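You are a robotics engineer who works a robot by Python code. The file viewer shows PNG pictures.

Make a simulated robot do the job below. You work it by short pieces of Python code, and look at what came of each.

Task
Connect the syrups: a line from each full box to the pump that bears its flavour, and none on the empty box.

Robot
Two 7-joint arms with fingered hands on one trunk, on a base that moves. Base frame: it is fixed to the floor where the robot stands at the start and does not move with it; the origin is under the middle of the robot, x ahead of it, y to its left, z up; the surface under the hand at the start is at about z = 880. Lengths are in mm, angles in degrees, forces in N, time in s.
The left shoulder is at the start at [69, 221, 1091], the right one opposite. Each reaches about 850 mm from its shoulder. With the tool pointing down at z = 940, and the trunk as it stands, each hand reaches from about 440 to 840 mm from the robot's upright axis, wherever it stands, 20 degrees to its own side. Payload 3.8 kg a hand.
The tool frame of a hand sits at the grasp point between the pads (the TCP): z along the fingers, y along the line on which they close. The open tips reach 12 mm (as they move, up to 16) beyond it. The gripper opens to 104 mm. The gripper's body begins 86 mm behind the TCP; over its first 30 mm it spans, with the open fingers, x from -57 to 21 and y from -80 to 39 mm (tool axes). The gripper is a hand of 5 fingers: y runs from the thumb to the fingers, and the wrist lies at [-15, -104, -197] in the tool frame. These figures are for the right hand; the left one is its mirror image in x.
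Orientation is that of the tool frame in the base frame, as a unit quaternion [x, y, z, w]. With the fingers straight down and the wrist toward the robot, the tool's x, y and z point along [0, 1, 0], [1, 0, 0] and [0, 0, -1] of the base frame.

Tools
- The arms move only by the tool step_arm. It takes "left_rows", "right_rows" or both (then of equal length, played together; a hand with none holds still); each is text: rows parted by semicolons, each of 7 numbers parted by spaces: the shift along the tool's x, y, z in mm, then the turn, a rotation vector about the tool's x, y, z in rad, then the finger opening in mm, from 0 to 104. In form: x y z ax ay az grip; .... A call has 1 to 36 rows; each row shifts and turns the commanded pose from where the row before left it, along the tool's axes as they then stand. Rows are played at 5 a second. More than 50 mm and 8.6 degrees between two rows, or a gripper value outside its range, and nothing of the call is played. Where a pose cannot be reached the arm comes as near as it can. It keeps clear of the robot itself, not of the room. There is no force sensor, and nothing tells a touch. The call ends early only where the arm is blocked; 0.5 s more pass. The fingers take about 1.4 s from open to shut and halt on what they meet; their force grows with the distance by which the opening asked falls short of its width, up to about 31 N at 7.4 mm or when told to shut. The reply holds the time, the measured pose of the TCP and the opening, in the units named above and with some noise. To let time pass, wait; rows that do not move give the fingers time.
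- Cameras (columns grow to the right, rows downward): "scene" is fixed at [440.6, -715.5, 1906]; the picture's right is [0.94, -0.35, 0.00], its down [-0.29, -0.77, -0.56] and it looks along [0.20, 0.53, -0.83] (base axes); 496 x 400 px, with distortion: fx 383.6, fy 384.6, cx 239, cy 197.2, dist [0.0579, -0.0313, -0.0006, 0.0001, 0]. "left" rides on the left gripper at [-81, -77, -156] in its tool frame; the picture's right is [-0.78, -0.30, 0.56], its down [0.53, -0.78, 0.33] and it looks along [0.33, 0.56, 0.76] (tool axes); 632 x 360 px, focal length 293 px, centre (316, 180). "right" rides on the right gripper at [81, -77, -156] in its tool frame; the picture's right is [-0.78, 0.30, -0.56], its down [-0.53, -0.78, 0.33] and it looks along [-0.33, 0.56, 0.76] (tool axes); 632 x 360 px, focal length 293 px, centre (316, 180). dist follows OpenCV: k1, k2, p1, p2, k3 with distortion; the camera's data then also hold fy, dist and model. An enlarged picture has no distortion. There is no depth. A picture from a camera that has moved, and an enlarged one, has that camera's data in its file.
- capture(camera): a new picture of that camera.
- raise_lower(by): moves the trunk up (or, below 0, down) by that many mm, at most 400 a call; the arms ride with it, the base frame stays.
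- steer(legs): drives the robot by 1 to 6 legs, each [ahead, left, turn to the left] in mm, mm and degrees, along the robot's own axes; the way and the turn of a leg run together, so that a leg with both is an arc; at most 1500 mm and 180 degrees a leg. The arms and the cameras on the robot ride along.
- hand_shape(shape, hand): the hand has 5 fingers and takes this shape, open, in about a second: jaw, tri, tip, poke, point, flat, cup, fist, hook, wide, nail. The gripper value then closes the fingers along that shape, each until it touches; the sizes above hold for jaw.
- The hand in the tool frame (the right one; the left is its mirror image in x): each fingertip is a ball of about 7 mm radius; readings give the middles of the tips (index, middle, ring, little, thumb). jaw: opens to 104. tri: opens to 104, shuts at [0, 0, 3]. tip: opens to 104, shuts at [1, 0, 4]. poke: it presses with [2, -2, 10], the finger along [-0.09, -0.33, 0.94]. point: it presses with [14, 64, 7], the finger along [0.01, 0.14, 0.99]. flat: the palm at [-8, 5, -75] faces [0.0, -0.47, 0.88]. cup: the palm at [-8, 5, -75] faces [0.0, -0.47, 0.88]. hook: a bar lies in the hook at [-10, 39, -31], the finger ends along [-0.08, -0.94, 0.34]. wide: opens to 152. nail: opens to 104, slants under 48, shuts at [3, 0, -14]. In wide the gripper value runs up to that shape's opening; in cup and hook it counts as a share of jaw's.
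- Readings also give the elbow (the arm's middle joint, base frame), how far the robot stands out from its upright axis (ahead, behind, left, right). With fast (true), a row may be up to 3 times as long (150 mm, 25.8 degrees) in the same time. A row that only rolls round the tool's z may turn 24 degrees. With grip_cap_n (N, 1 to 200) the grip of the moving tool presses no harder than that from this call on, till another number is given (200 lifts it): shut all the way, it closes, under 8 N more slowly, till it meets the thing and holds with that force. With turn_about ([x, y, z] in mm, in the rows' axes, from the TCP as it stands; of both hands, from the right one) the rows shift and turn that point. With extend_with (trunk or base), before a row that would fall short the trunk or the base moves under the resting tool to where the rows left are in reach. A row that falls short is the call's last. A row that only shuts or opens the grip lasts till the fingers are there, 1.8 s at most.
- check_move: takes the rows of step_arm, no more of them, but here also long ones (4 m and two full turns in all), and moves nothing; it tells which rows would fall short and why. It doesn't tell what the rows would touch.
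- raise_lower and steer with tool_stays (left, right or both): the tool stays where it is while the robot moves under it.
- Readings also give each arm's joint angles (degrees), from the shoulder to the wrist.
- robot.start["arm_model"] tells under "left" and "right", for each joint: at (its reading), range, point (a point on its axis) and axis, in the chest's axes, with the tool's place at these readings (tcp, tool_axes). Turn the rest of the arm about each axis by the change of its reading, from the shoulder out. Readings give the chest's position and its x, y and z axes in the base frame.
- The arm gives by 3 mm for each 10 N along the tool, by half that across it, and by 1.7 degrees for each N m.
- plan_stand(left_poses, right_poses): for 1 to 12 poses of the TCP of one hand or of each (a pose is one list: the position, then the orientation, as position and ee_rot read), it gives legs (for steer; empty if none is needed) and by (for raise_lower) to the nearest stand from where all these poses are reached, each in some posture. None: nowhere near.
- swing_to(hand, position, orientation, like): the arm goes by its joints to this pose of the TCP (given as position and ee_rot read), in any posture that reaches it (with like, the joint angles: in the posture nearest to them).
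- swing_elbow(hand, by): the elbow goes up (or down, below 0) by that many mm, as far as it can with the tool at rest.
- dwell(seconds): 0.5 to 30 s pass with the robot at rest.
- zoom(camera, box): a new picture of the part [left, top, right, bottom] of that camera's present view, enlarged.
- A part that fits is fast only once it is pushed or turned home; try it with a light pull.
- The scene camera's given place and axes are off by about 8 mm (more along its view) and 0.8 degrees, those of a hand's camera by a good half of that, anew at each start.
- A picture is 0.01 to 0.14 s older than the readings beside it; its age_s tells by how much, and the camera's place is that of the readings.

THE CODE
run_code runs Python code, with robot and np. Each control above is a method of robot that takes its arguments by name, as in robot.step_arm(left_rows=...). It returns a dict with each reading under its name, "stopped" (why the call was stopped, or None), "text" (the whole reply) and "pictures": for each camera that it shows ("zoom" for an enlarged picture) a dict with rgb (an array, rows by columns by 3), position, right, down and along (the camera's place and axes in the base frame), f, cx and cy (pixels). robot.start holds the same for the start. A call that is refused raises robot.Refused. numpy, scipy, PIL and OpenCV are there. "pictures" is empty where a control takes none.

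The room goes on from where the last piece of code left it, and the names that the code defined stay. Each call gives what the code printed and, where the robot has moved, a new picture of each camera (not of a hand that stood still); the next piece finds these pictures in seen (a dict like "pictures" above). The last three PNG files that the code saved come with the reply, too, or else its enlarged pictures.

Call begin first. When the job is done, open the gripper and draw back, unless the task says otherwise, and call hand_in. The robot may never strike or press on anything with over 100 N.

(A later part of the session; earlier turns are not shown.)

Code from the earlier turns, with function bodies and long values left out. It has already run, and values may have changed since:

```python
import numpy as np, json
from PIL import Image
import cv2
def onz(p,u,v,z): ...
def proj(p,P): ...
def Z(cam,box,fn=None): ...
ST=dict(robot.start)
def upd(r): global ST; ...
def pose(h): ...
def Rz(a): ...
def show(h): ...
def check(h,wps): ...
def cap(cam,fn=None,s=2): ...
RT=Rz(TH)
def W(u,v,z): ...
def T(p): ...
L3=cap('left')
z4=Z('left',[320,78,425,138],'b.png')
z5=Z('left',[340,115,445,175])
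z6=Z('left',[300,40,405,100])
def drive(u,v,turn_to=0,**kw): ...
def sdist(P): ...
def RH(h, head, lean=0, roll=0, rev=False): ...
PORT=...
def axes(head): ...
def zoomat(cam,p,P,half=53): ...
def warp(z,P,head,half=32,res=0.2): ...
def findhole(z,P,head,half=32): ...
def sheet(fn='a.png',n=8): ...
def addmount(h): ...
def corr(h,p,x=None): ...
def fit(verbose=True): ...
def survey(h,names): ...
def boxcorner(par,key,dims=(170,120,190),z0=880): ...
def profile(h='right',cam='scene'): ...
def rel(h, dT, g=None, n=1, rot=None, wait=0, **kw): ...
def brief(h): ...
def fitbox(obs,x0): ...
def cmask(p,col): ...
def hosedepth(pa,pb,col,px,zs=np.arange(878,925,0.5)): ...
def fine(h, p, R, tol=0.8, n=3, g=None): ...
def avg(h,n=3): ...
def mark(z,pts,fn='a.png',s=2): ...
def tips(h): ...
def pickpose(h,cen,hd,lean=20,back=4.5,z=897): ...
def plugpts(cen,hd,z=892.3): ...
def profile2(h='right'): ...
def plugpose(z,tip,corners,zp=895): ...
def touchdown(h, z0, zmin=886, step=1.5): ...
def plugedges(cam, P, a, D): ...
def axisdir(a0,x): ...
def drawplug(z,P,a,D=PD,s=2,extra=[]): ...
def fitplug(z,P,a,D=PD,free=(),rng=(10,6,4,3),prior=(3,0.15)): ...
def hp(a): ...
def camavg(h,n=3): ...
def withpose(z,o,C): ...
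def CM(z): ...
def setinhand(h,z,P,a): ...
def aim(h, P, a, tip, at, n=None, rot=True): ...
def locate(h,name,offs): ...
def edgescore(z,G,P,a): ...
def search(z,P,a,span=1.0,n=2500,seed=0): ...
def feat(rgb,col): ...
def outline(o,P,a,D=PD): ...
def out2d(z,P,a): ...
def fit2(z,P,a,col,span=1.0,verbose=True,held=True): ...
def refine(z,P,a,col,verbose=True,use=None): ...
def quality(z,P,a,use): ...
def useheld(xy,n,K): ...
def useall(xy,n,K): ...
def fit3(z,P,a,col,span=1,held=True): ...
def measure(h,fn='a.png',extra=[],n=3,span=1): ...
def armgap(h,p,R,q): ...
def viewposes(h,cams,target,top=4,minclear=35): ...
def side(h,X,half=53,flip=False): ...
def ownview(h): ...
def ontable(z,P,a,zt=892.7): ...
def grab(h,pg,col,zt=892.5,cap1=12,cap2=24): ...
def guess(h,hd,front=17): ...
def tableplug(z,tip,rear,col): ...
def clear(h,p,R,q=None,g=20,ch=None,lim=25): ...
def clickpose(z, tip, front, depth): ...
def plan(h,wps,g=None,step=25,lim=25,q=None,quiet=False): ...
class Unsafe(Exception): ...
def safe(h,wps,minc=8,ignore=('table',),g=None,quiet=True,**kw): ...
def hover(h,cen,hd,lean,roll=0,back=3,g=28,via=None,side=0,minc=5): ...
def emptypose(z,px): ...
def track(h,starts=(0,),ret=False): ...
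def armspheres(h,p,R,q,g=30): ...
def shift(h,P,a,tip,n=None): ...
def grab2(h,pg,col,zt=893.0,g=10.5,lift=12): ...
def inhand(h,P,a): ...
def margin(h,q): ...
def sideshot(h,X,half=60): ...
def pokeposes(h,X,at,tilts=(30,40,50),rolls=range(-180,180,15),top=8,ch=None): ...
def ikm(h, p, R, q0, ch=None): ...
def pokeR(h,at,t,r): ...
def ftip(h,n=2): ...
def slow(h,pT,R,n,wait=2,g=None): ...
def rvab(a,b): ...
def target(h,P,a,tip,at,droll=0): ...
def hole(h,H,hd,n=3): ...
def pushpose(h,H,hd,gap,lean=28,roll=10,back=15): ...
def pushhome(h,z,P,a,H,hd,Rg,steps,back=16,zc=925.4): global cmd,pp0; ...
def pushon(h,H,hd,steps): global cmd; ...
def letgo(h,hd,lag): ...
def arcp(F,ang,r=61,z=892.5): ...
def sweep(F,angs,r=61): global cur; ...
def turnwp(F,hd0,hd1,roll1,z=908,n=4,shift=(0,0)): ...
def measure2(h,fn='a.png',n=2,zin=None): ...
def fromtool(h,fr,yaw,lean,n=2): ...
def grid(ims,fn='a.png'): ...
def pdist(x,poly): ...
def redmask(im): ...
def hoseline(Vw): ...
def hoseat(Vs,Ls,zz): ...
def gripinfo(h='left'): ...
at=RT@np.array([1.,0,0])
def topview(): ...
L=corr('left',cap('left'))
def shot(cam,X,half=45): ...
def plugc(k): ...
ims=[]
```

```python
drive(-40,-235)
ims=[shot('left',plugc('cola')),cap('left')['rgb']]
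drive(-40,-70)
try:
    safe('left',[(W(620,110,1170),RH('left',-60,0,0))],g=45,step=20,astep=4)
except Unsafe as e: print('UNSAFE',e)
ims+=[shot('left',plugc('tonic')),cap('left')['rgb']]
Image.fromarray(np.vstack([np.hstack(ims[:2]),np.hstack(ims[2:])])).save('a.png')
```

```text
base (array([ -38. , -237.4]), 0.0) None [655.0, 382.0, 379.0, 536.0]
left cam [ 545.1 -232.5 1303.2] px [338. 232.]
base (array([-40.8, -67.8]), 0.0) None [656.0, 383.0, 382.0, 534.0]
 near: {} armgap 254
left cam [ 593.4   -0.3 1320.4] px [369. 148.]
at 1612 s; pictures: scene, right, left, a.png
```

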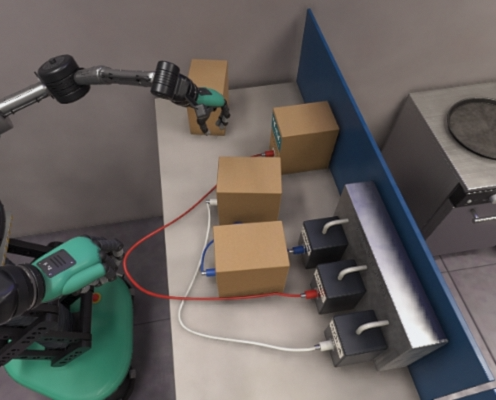

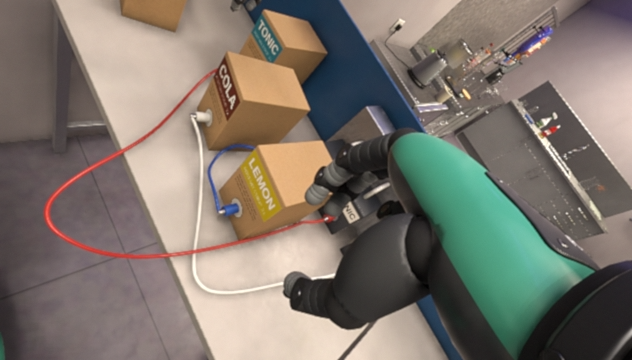

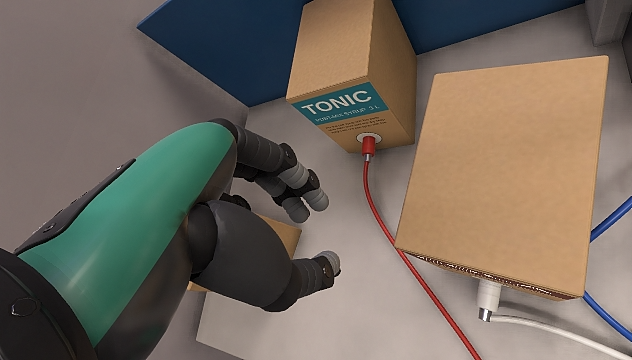

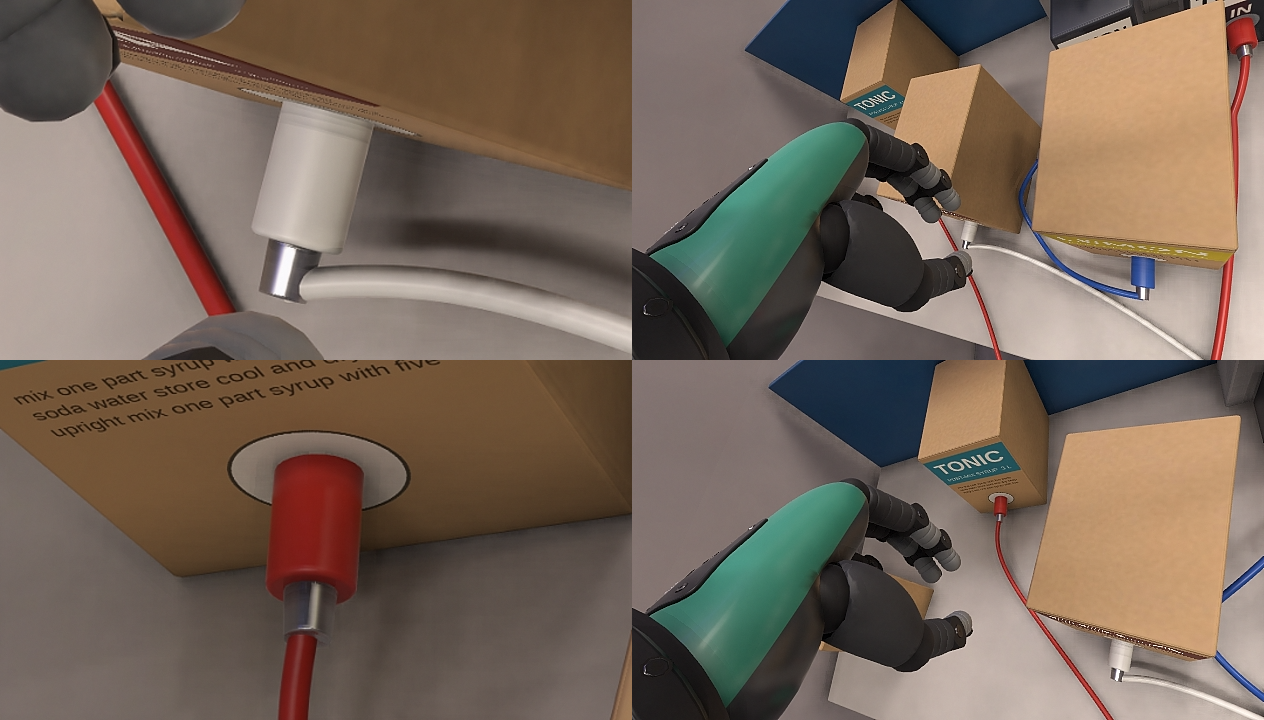

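```python
try:
    safe('left',[(W(520,60,1200),RH('left',-75,-10,0))],g=45,step=20,astep=4)
except Unsafe as e: print('UNSAFE',e)
S0=robot.start['pictures']['scene']['rgb'];S1=cap('scene')['rgb']
Image.fromarray(np.hstack([S0,S1])).resize((1736,700),Image.LANCZOS).save('a.png')
zs=Z('scene',[230,120,313,187])['rgb'];ze=Z('scene',[160,45,280,142])['rgb']
Image.fromarray(np.hstack([zs,cv2.resize(ze,(zs.shape[1],zs.shape[0]))])).resize((1488,600),Image.LANCZOS).save('b.png')
```

```text
near: {} armgap 195
at 1614 s; pictures: scene, left, a.png, b.png
```

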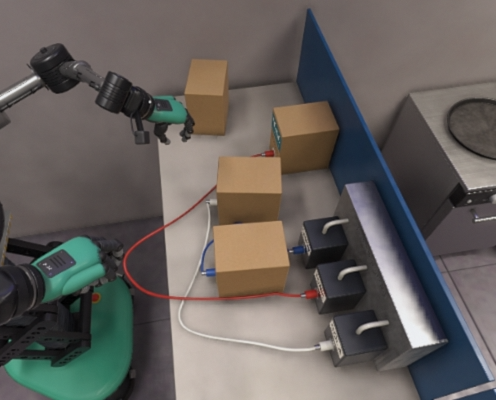

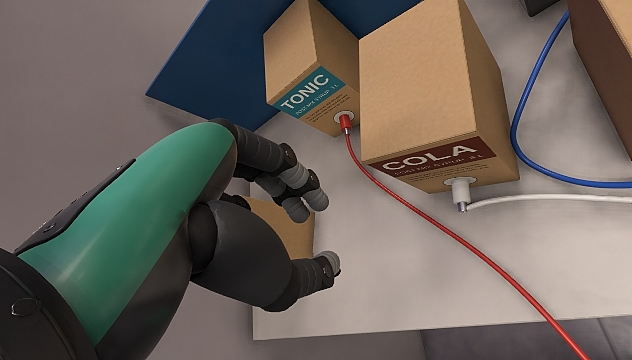

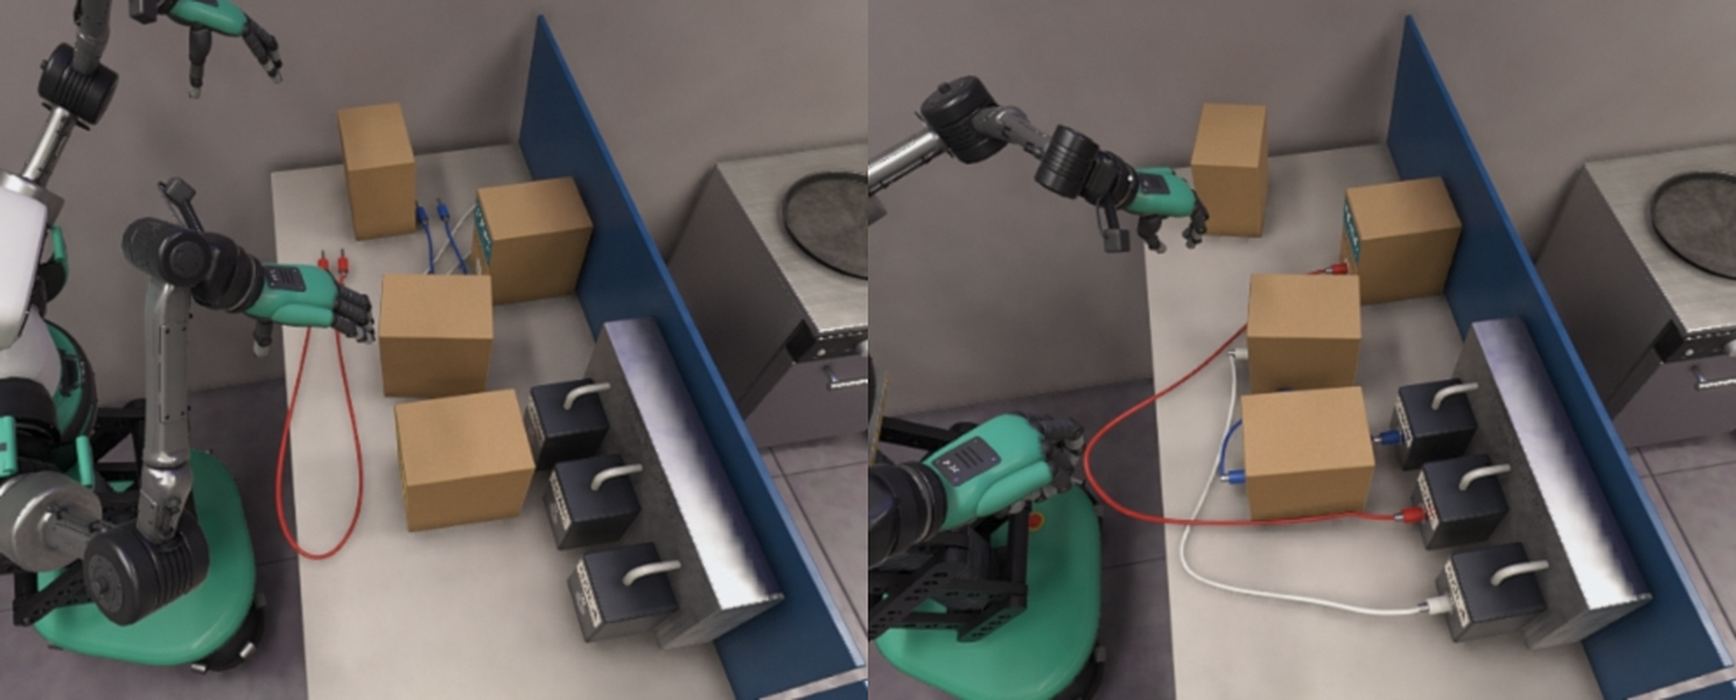

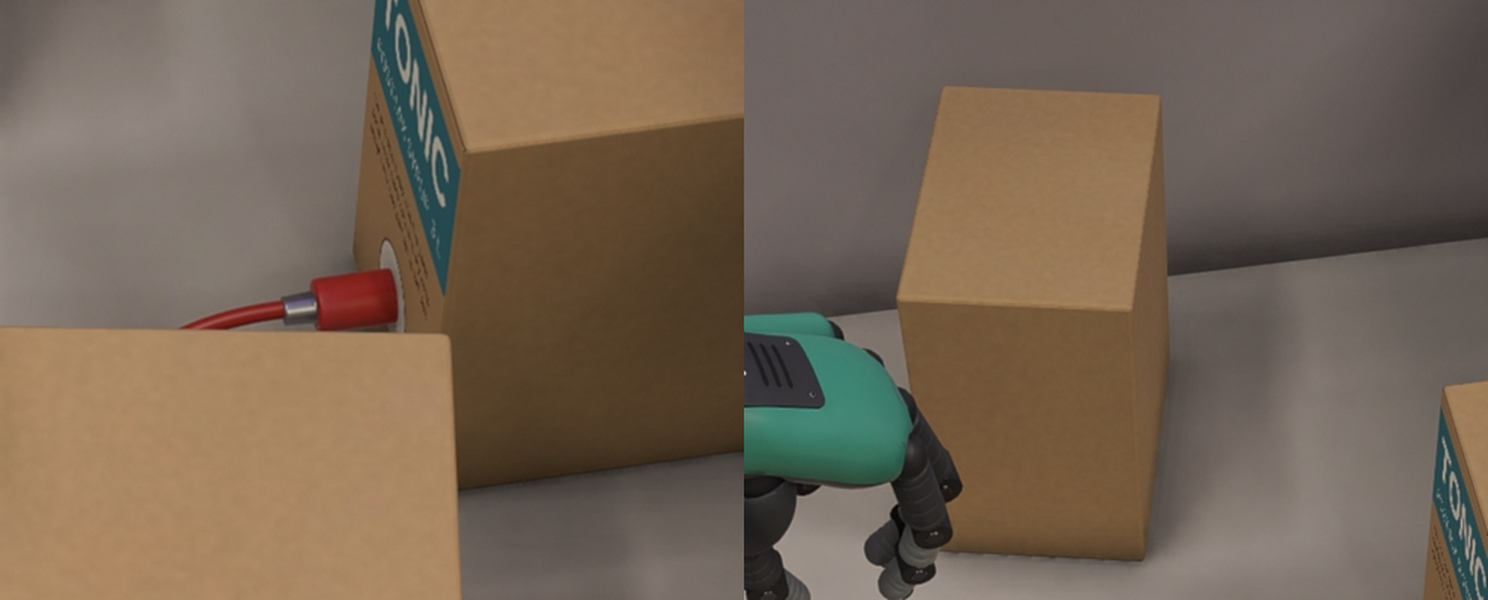

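```python
import glob,os
print(os.getcwd(),[f for f in glob.glob('*.png') if not f[0].isdigit()][:40],len(glob.glob('*.png')))
Image.fromarray(np.vstack([robot.start['pictures']['left']['rgb'],robot.start['pictures']['right']['rgb']])).save('a.png')
# stored pictures whose camera stood beyond the unused box's far face
out=[]
for k,v in list(globals().items()):
    vs=v if isinstance(v,(list,tuple)) else ([v] if not(isinstance(v,dict) and 'rgb' not in v) else list(v.values()))
    for i,x in enumerate(vs):
        if isinstance(x,dict) and 'rgb' in x and 'position' in x:
            t=T(x['position'])
            if t[1]>300: out.append((k,i,t.round().tolist()))
print(out)
```

```text
/workdir/runs/start0 ['a.png', 'c.png', 's.png', 'b.png'] 4
[('L1', 0, [480.0, 361.0, 1406.0]), ('L3', 0, [490.0, 546.0, 1293.0]), ('z4', 0, [490.0, 546.0, 1293.0]), ('z5', 0, [490.0, 546.0, 1293.0]), ('z6', 0, [490.0, 546.0, 1293.0])]
at 1614 s; pictures: a.png
```

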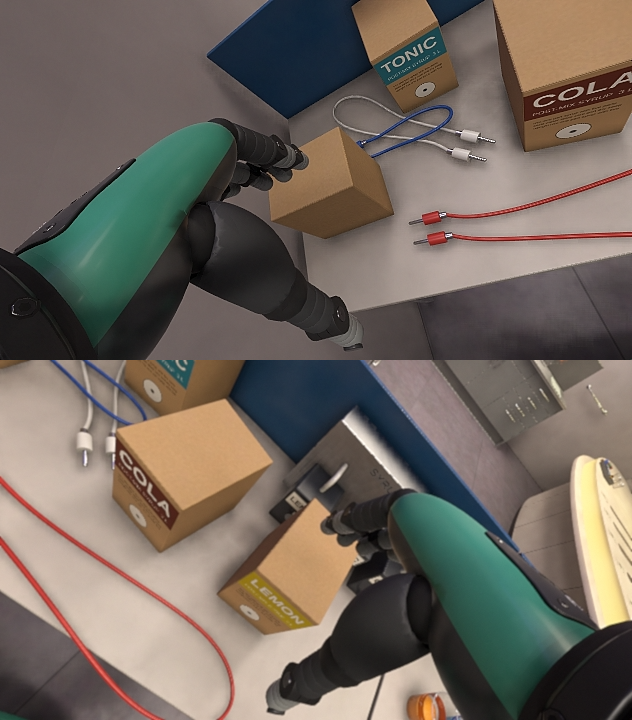

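```python
ims=[cv2.resize(x['rgb'],(632,360)) for x in(L3,z4,z5,z6)]
Image.fromarray(np.vstack([np.hstack(ims[:2]),np.hstack(ims[2:])])).save('a.png')
```

```text
at 1614 s; pictures: a.png
```

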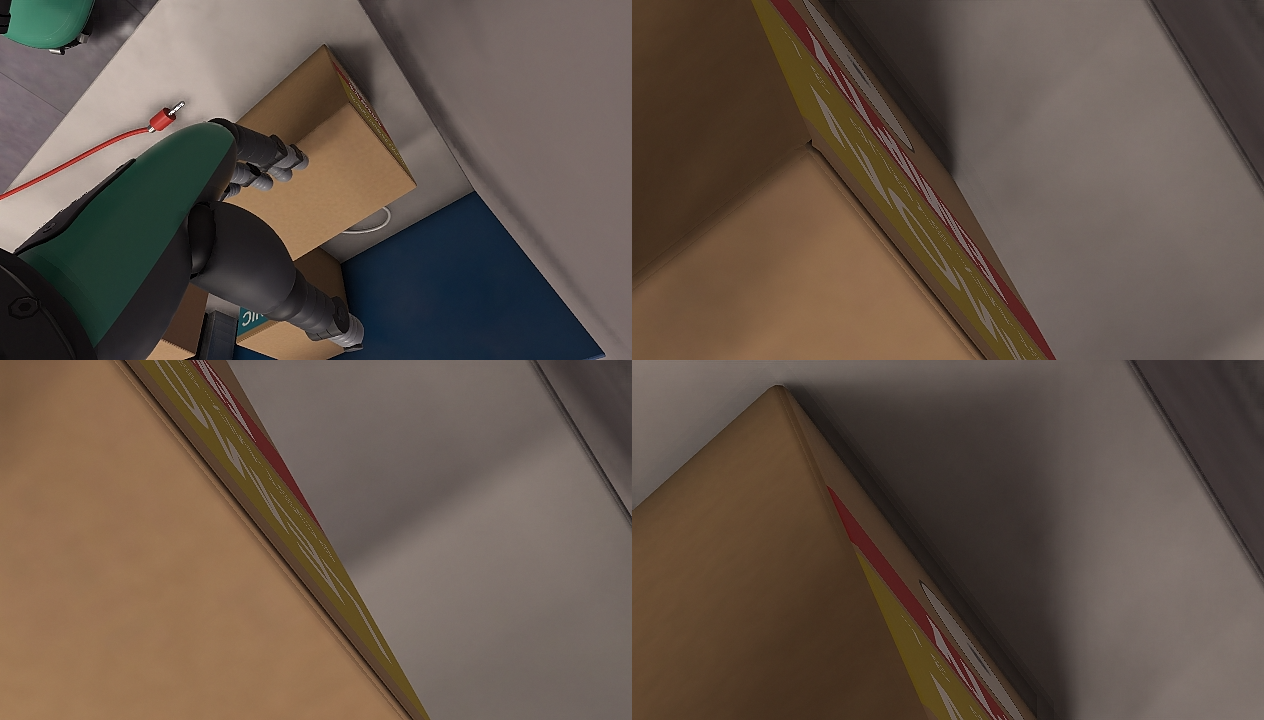

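```python
Rp=RH('left',-90,0,-45)
wps=[(W(500,250,1130),RH('left',-90,0,-15),0),(W(490,390,1020),RH('left',-90,0,-35),0),(W(505,398,918),Rp,0)]
plan('left',wps,g=14,lim=70);print(check('left',wps))
p=W(505,398,918)
for uu in(530,540,545,550): print(uu,clear('left',W(uu,398,918),Rp,g=0,lim=30))
```

```text
 wp [ 500.  250. 1130.] q [ 90.  79. -72. 116.  62. -61.  43.] e 0.0 elb [  76.  436. 1220.]
 wp [ 490.  390. 1020.] q [  90.   99. -103.  111.    8.  -13.   80.] e 0.0 elb [ -22.  448. 1212.]
 wp [505. 398. 918.] q [  96.   84. -133.   96.  -71.  -35.  162.] e 0.1 elb [  44.  443. 1199.]
 near: {'empty': (34, ('hand', [-9.0, 13.0, 4.0]), [505.0, 398.0, 918.0]), 'wall': (67, 'arm', [494.0, 330.0, 1067.0]), 'table': (17, ('hand', [-0.0, -13.0, 3.0]), [505.0, 398.0, 918.0])} armgap 220
every row is in reach
left fingertips at the last pose, as now bent (base frame): [[584.0, 283.0, 929.0], [588.0, 300.0, 929.0], [529.0, 327.0, 952.0], [526.0, 340.0, 955.0], [556.0, 297.0, 900.0]]
530 {'table': (22, ('hand', [-0.0, -6.0, 3.0])), 'empty': (14, ('hand', [-9.0, 6.0, 4.0]))}
540 {'table': (22, ('hand', [-0.0, -6.0, 3.0])), 'empty': (5, ('hand', [-9.0, 6.0, 4.0]))}
545 {'table': (22, ('hand', [-0.0, -6.0, 3.0])), 'empty': (0, ('hand', [-9.0, 6.0, 4.0]))}
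550 {'table': (22, ('hand', [-0.0, -6.0, 3.0])), 'empty': (-4, ('hand', [-9.0, 6.0, 4.0]))}
at 1614 s; pictures: scene
```

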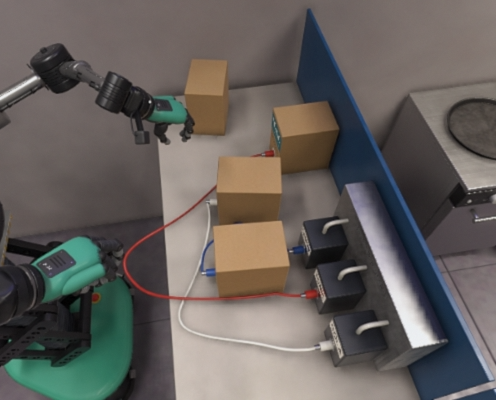

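```python
Rp=RH('left',-100,0,-30)
wps=[(W(500,250,1130),RH('left',-95,0,-12),0),(W(490,380,1020),RH('left',-100,0,-22),0),(W(505,398,916),Rp,0)]
try:
    safe('left',wps,g=14,step=20,astep=4,quiet=False)
    show('left')
    for uu in(530,535,540,545): print(uu,clear('left',W(uu,398,916),Rp,g=0,lim=30).get('empty'))
    slow('left',(530,398,916),Rp,5)
    slow('left',(558,396,916),Rp,14)
    print(T(pose('left')[0]))
except Unsafe as e: print('UNSAFE',e)
ze=Z('scene',[160,45,280,142],'a.png')
```

```text
wp [ 500.  250. 1130.] q [ 90.  78. -71. 112.  70. -61.  33.] e 0.0 elb [  81.  434. 1220.]
 wp [ 490.  380. 1020.] q [ 78.  94. -83. 103.  90. -21.  -2.] e 0.0 elb [   1.  448. 1219.]
 wp [505. 398. 916.] q [  3.  82. -22.  91. 164.  -5. -85.] e 0.4 elb [  19.  442. 1165.]
 near: {'table': (17, ('hand', [-0.0, -13.0, 3.0]), [505.0, 398.0, 916.0])} armgap 221
UNSAFE {} gap 220 left hand would fall short: row 7 (row 7: joint 5 at its end (1 is at the shoulder); short by 22.0 mm and 2.0 degrees; another posture of the arm reaches the last pose; with extend_with the robot looks for a place from which the rows are in reach)
left fingertips at the last pose, as now bent (base frame): [[583.0, 280.0, 922.0], [591.0, 296.0, 922.0], [545.0, 330.0, 960.0], [545.0, 342.0, 964.0], [553.0, 301.0, 902.0]]
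at 1614 s; pictures: scene, a.png
```

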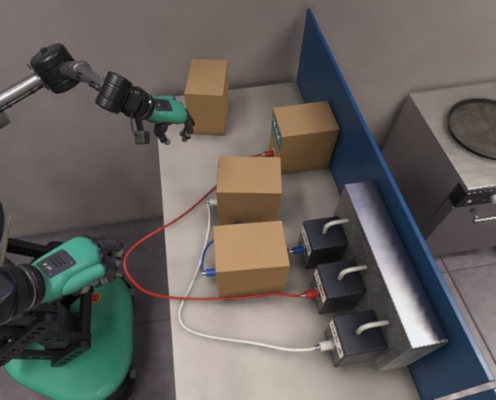

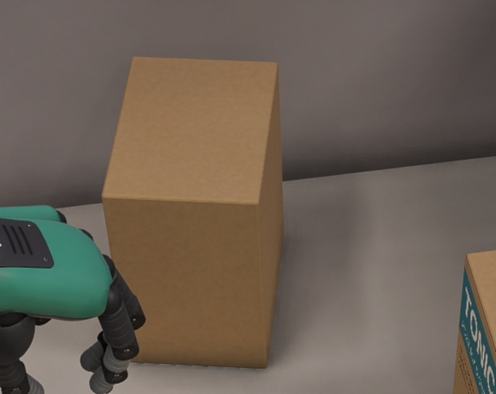

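```python
for hd_,ln,rl in[(-80,0,-20),(-75,10,-20),(-90,15,-20),(-70,0,-25)]:
    Rp=RH('left',hd_,ln,rl)
    wps=[(W(500,250,1130),RH('left',hd_,ln/2,-8),0),(W(495,380,1020),RH('left',hd_,ln,-14),0),(W(505,398,916),Rp,0)]
    print(hd_,ln,rl);plan('left',wps,g=14,lim=70);print(check('left',wps)[:60])
    print([(uu,clear('left',W(uu,398,916),Rp,g=0,lim=30).get('empty')) for uu in(535,)])
```

```text
-80 0 -20
 wp [ 500.  250. 1130.] q [ 92.  72. -72. 112.  61. -75.  50.] e 0.0 elb [ 109.  424. 1223.]
 wp [ 495.  380. 1020.] q [ 80.  89. -81. 108.  55. -43.  45.] e 0.0 elb [  27.  446. 1214.]
 wp [505. 398. 916.] q [ 69.  85. -88. 100.  23. -26.  73.] e 0.0 elb [  42.  443. 1195.]
 near: {'empty': (19, ('hand', [-9.0, 35.0, -22.0]), [502.0, 394.0, 942.0]), 'wall': (69, 'arm', [495.0, 380.0, 1020.0]), 'table': (19, ('hand', [-0.0, -13.0, 3.0]), [505.0, 398.0, 916.0])} armgap 220
every row is in reach
left fingertips at the last pose, as n
[(535, (-3, ('hand', [-9.0, 28.0, -22.0])))]
-75 10 -20
 wp [ 500.  250. 1130.] q [ 91.  73. -71. 112.  62. -74.  56.] e 0.0 elb [ 103.  426. 1221.]
 wp [ 495.  380. 1020.] q [ 79.  91. -81. 106.  62. -37.  47.] e 0.0 elb [  17.  447. 1216.]
 wp [505. 398. 916.] q [ 67.  86. -88.  98.  25. -19.  80.] e 0.0 elb [  37.  444. 1196.]
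 near: {'empty': (21, ('hand', [-9.0, 35.0, -22.0]), [505.0, 398.0, 916.0]), 'wall': (68, 'arm', [495.0, 380.0, 1020.0]), 'table': (19, ('hand', [-0.0, -13.0, 3.0]), [505.0, 398.0, 916.0])} armgap 221
every row is in reach
left fingertips at the last pose, as n
[(535, (-1, ('hand', [-9.0, 28.0, -22.0])))]
-90 15 -20
 wp [ 500.  250. 1130.] q [ 88.  77. -68. 109.  75. -64.  36.] e 0.0 elb [  86.  433. 1219.]
 wp [ 495.  380. 1020.] q [ 76.  90. -78.  95. 104. -32.  -0.] e 0.0 elb [  21.  447. 1214.]
 wp [505. 398. 916.] q [ 59.  84. -79.  86. 142. -13. -42.] e 0.0 elb [  43.  442. 1189.]
 near: {'empty': (21, ('hand', [9.0, 35.0, -22.0]), [496.0, 358.0, 1038.0]), 'wall': (69, 'arm', [496.0, 358.0, 1038.0]), 'table': (19, ('hand', [-0.0, -13.0, 3.0]), [505.0, 398.0, 916.0])} armgap 223
every row is in reach
left fingertips at the last pose, as n
[(535, (-1, ('hand', [-9.0, 28.0, -22.0])))]
-70 0 -25
 wp [ 500.  250. 1130.] q [ 94.  69. -74. 112.  56. -83.  61.] e 0.0 elb [ 123.  417. 1225.]
 wp [ 495.  380. 1020.] q [ 82.  87. -82. 110.  46. -52.  60.] e 0.0 elb [  38.  445. 1212.]
 wp [505. 398. 916.] q [ 68.  84. -90. 105.   5. -39.  95.] e 0.0 elb [  48.  441. 1190.]
 near: {'empty': (22, ('hand', [-9.0, 35.0, -22.0]), [495.0, 380.0, 1020.0]), 'table': (18, ('hand', [-0.0, -13.0, 3.0]), [505.0, 398.0, 916.0])} armgap 219
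every row is in reach
left fingertips at the last pose, as n
[(535, (-1, ('hand', [-9.0, 28.0, -22.0])))]
at 1614 s; pictures: scene
```

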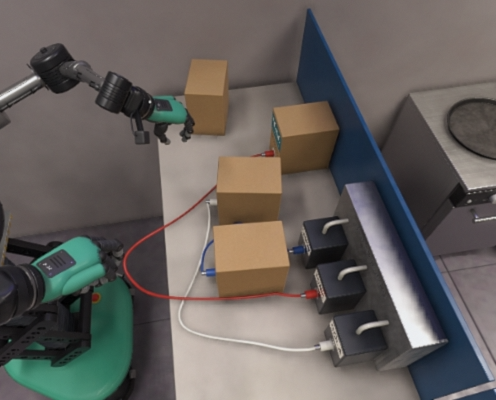

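```python
Rp=RH('left',-78,0,-24)
wps=[(W(500,250,1130),RH('left',-78,0,-8),0),(W(490,380,1020),RH('left',-78,0,-16),0),(W(500,400,914),Rp,0)]
try:
    safe('left',wps,g=14,step=20,astep=4)
    slow('left',(525,400,914),Rp,5)
    slow('left',(555,398,914),Rp,15)
    print(T(pose('left')[0]));show('left')
except Unsafe as e: print('UNSAFE',e)
ze=Z('scene',[160,45,280,142],'a.png')
```

```text
near: {'table': (16, ('hand', [-0.0, -13.0, 3.0]), [500.0, 400.0, 914.0])} armgap 220
[555.  398.3 911. ]
left p [620.3 286.2 911. ] x [-0.02, 1.0, -0.0] y [0.92, 0.02, 0.4] z [0.4, 0.01, -0.92] w 0.0 elb [161.3, 411.6, 1179.5] q [72.9, 76.9, -91.9, 91.4, 15.0, -25.6, 81.7] t 1624.3
at 1624 s; pictures: scene, left, a.png
```

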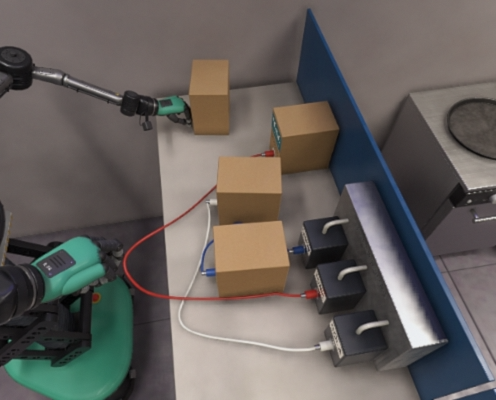

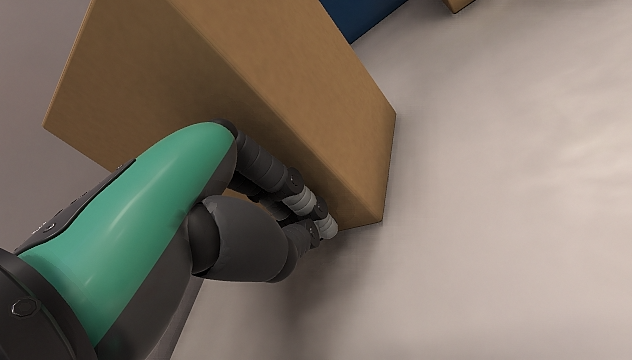

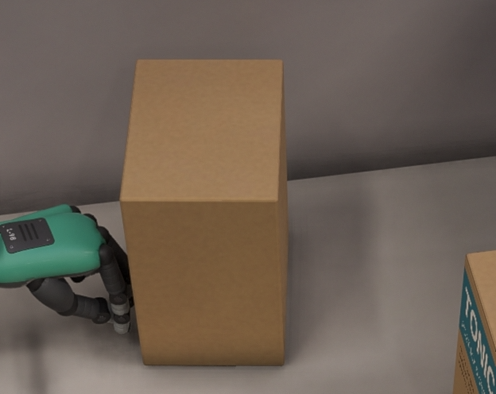

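```python
emptypose(ze,[(137,59),(120,200),(277,201),(282,59)])
s0=robot.start['pictures']['scene'];emptypose(s0,[(339/1.75,110/1.75),(347/1.75,171/1.75),(414/1.75,163/1.75),(400/1.75,104/1.75)])
slow('left',(576,384,914),Rp,14)
print(T(pose('left')[0]))
ze=Z('scene',[160,45,280,142],'a.png')
```

```text
corners [[604.0, 529.0], [573.0, 357.0], [693.0, 335.0], [724.0, 508.0]] centre [648.3 432.4] yaw -10.2
corners [[605.0, 511.0], [601.0, 337.0], [724.0, 338.0], [725.0, 510.0]] centre [663.6 424. ] yaw -0.8
[575.1 384.7 915.9]
at 1630 s; pictures: scene, left, a.png
```

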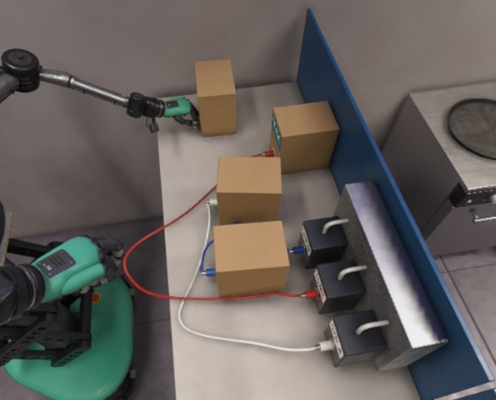

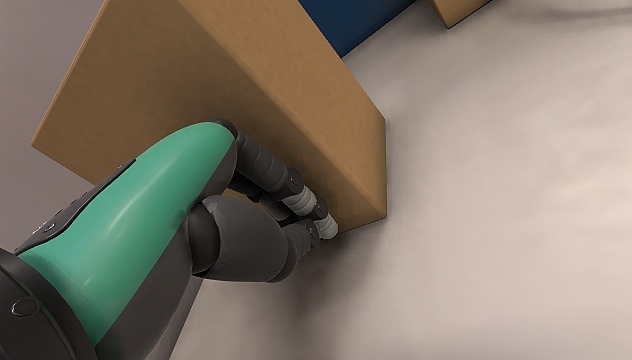

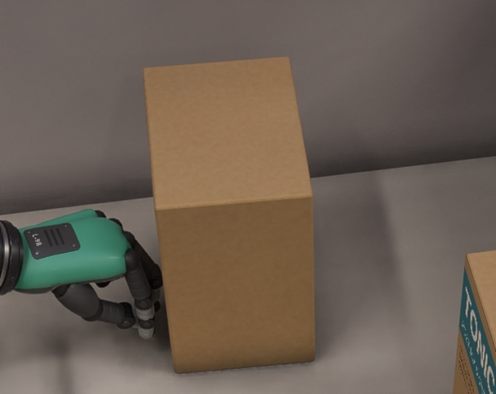

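```python
emptypose(ze,[(144,68),(156,209),(312,197),(288,57)])
try:
    slow('left',(510,390,925),Rp,8)
    safe('left',[(W(485,375,1020),RH('left',-78,0,-16)),(W(450,250,1150),RH('left',-85,0,-8))],g=14,step=20,astep=4)
except Unsafe as e: print('UNSAFE',e)
rel('left',[0,0,0],g=80,wait=3);rel('right',[0,0,0],g=80,wait=3)
drive(-80,-170)
print(T(pose('left')[0]),T(pose('right')[0]),ST['left_width'],ST['right_width'],ST['stands out'])
upd(robot.dwell(seconds=5))
S1=cap('scene')['rgb']
Image.fromarray(np.hstack([S0[30:380,110:460],S1[30:380,110:460]])).resize((1750,875),Image.LANCZOS).save('a.png')
```

```text
corners [[608.0, 516.0], [599.0, 342.0], [721.0, 335.0], [729.0, 510.0]] centre [664.3 425.8] yaw -2.9
 near: {'empty': (18, ('hand', [-9.0, 35.0, -22.0]), [504.0, 387.0, 947.0])} armgap 342
base (array([ -79.2, -169.7]), -0.09999999999999964) None [556.0, 390.0, 573.0, 535.0]
[ 409.4  145.8 1152.1] [ 336.5 -424.7 1306.8] 82.1 80.2 [556.0, 390.0, 573.0, 535.0]
at 1648 s; pictures: scene, right, left, a.png
```

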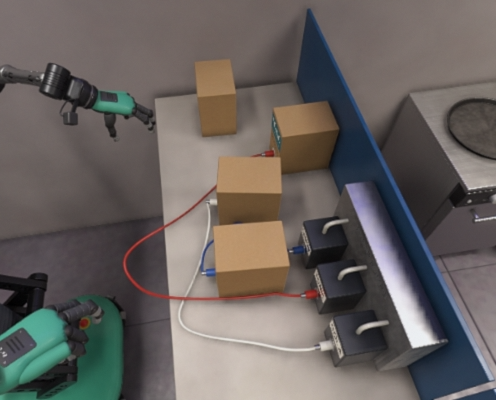

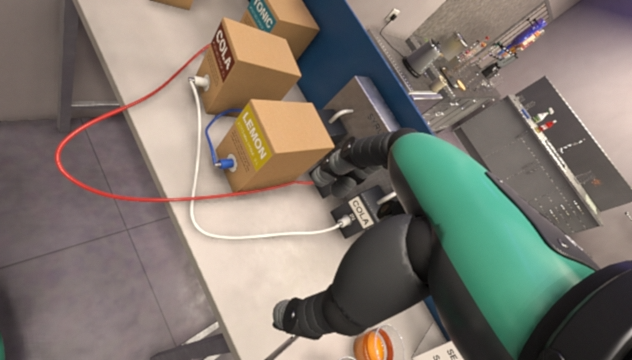

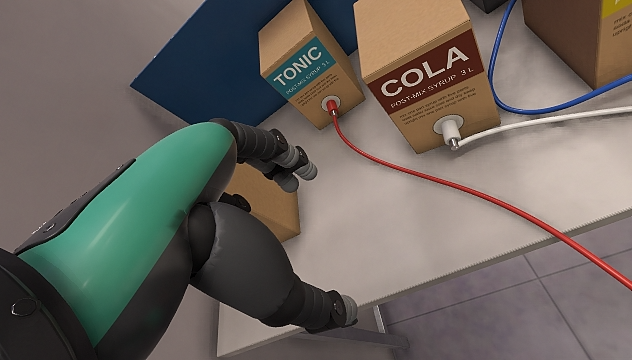

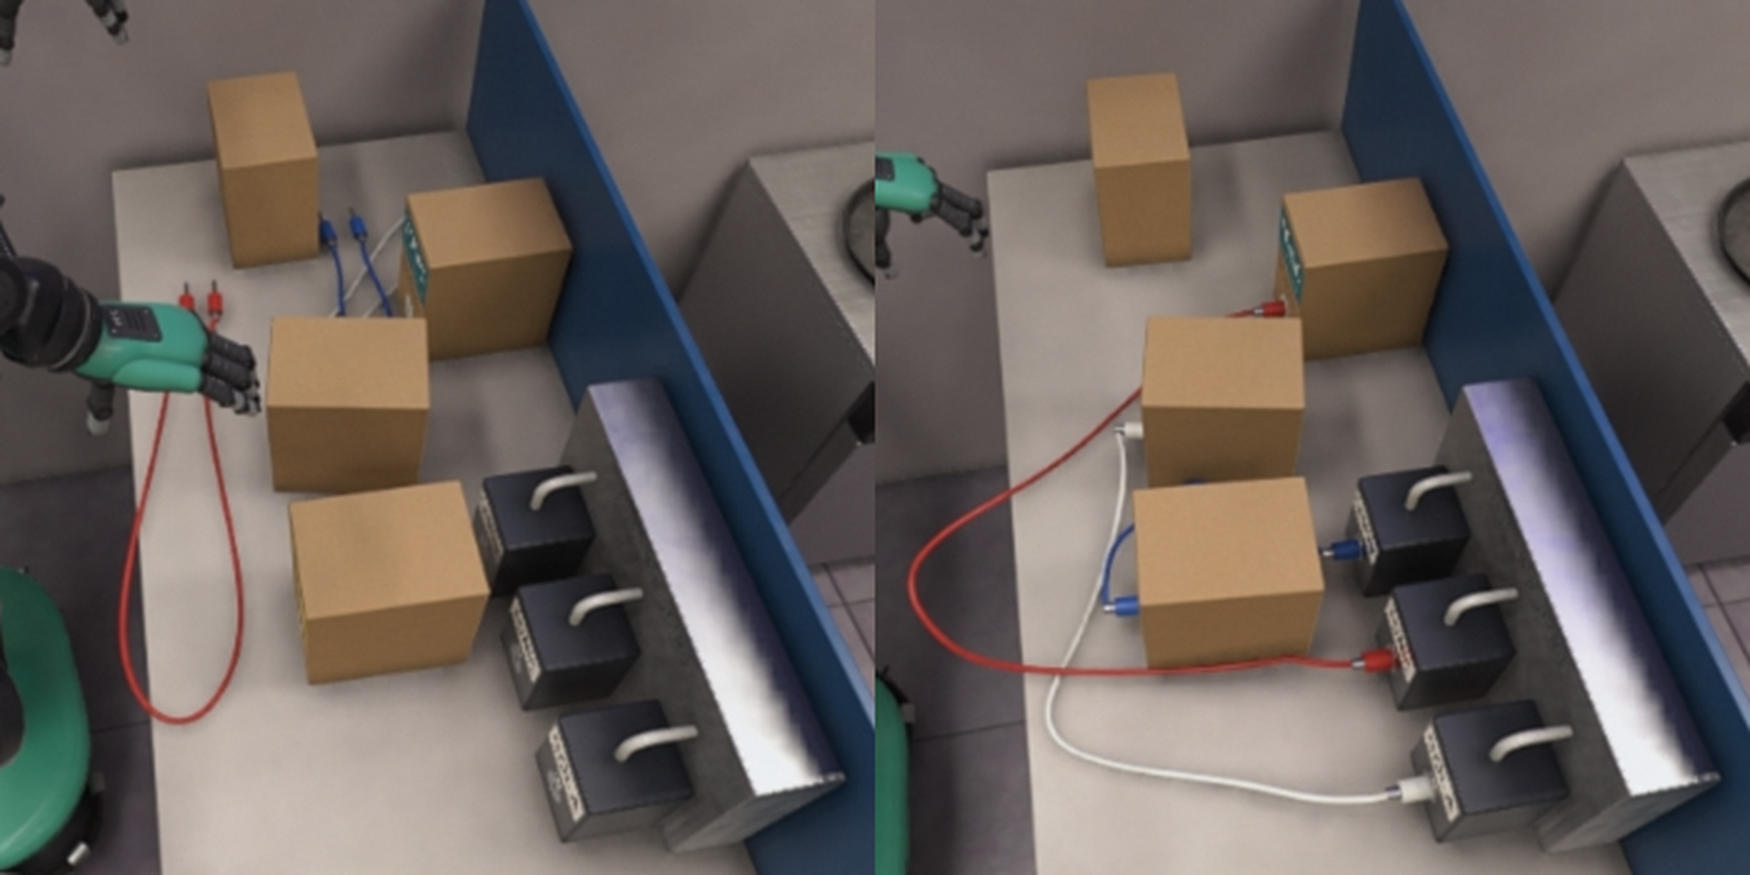

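```python
f=lambda pts,dx=0:np.array([T(onz(s0,(x-dx)/2.5+110-0.3,y/2.5+30-0.3,1071))[:2] for x,y in pts])
A=f([(291,502),(461,482),(489,594),(310,618)]);B=f([(1133,491),(1305,478),(1323,589),(1142,604)],875)
print('corner shifts',np.linalg.norm(A-B,axis=1).round(1),'centre shift',np.linalg.norm(A.mean(0)-B.mean(0)).round(1))
```

```text
corner shifts [35.5 31.2 38.1 42.3] centre shift 36.6
at 1648 s; pictures: none, as the robot has not moved
```

Request:
hand_in()

```text
Handed in.
```

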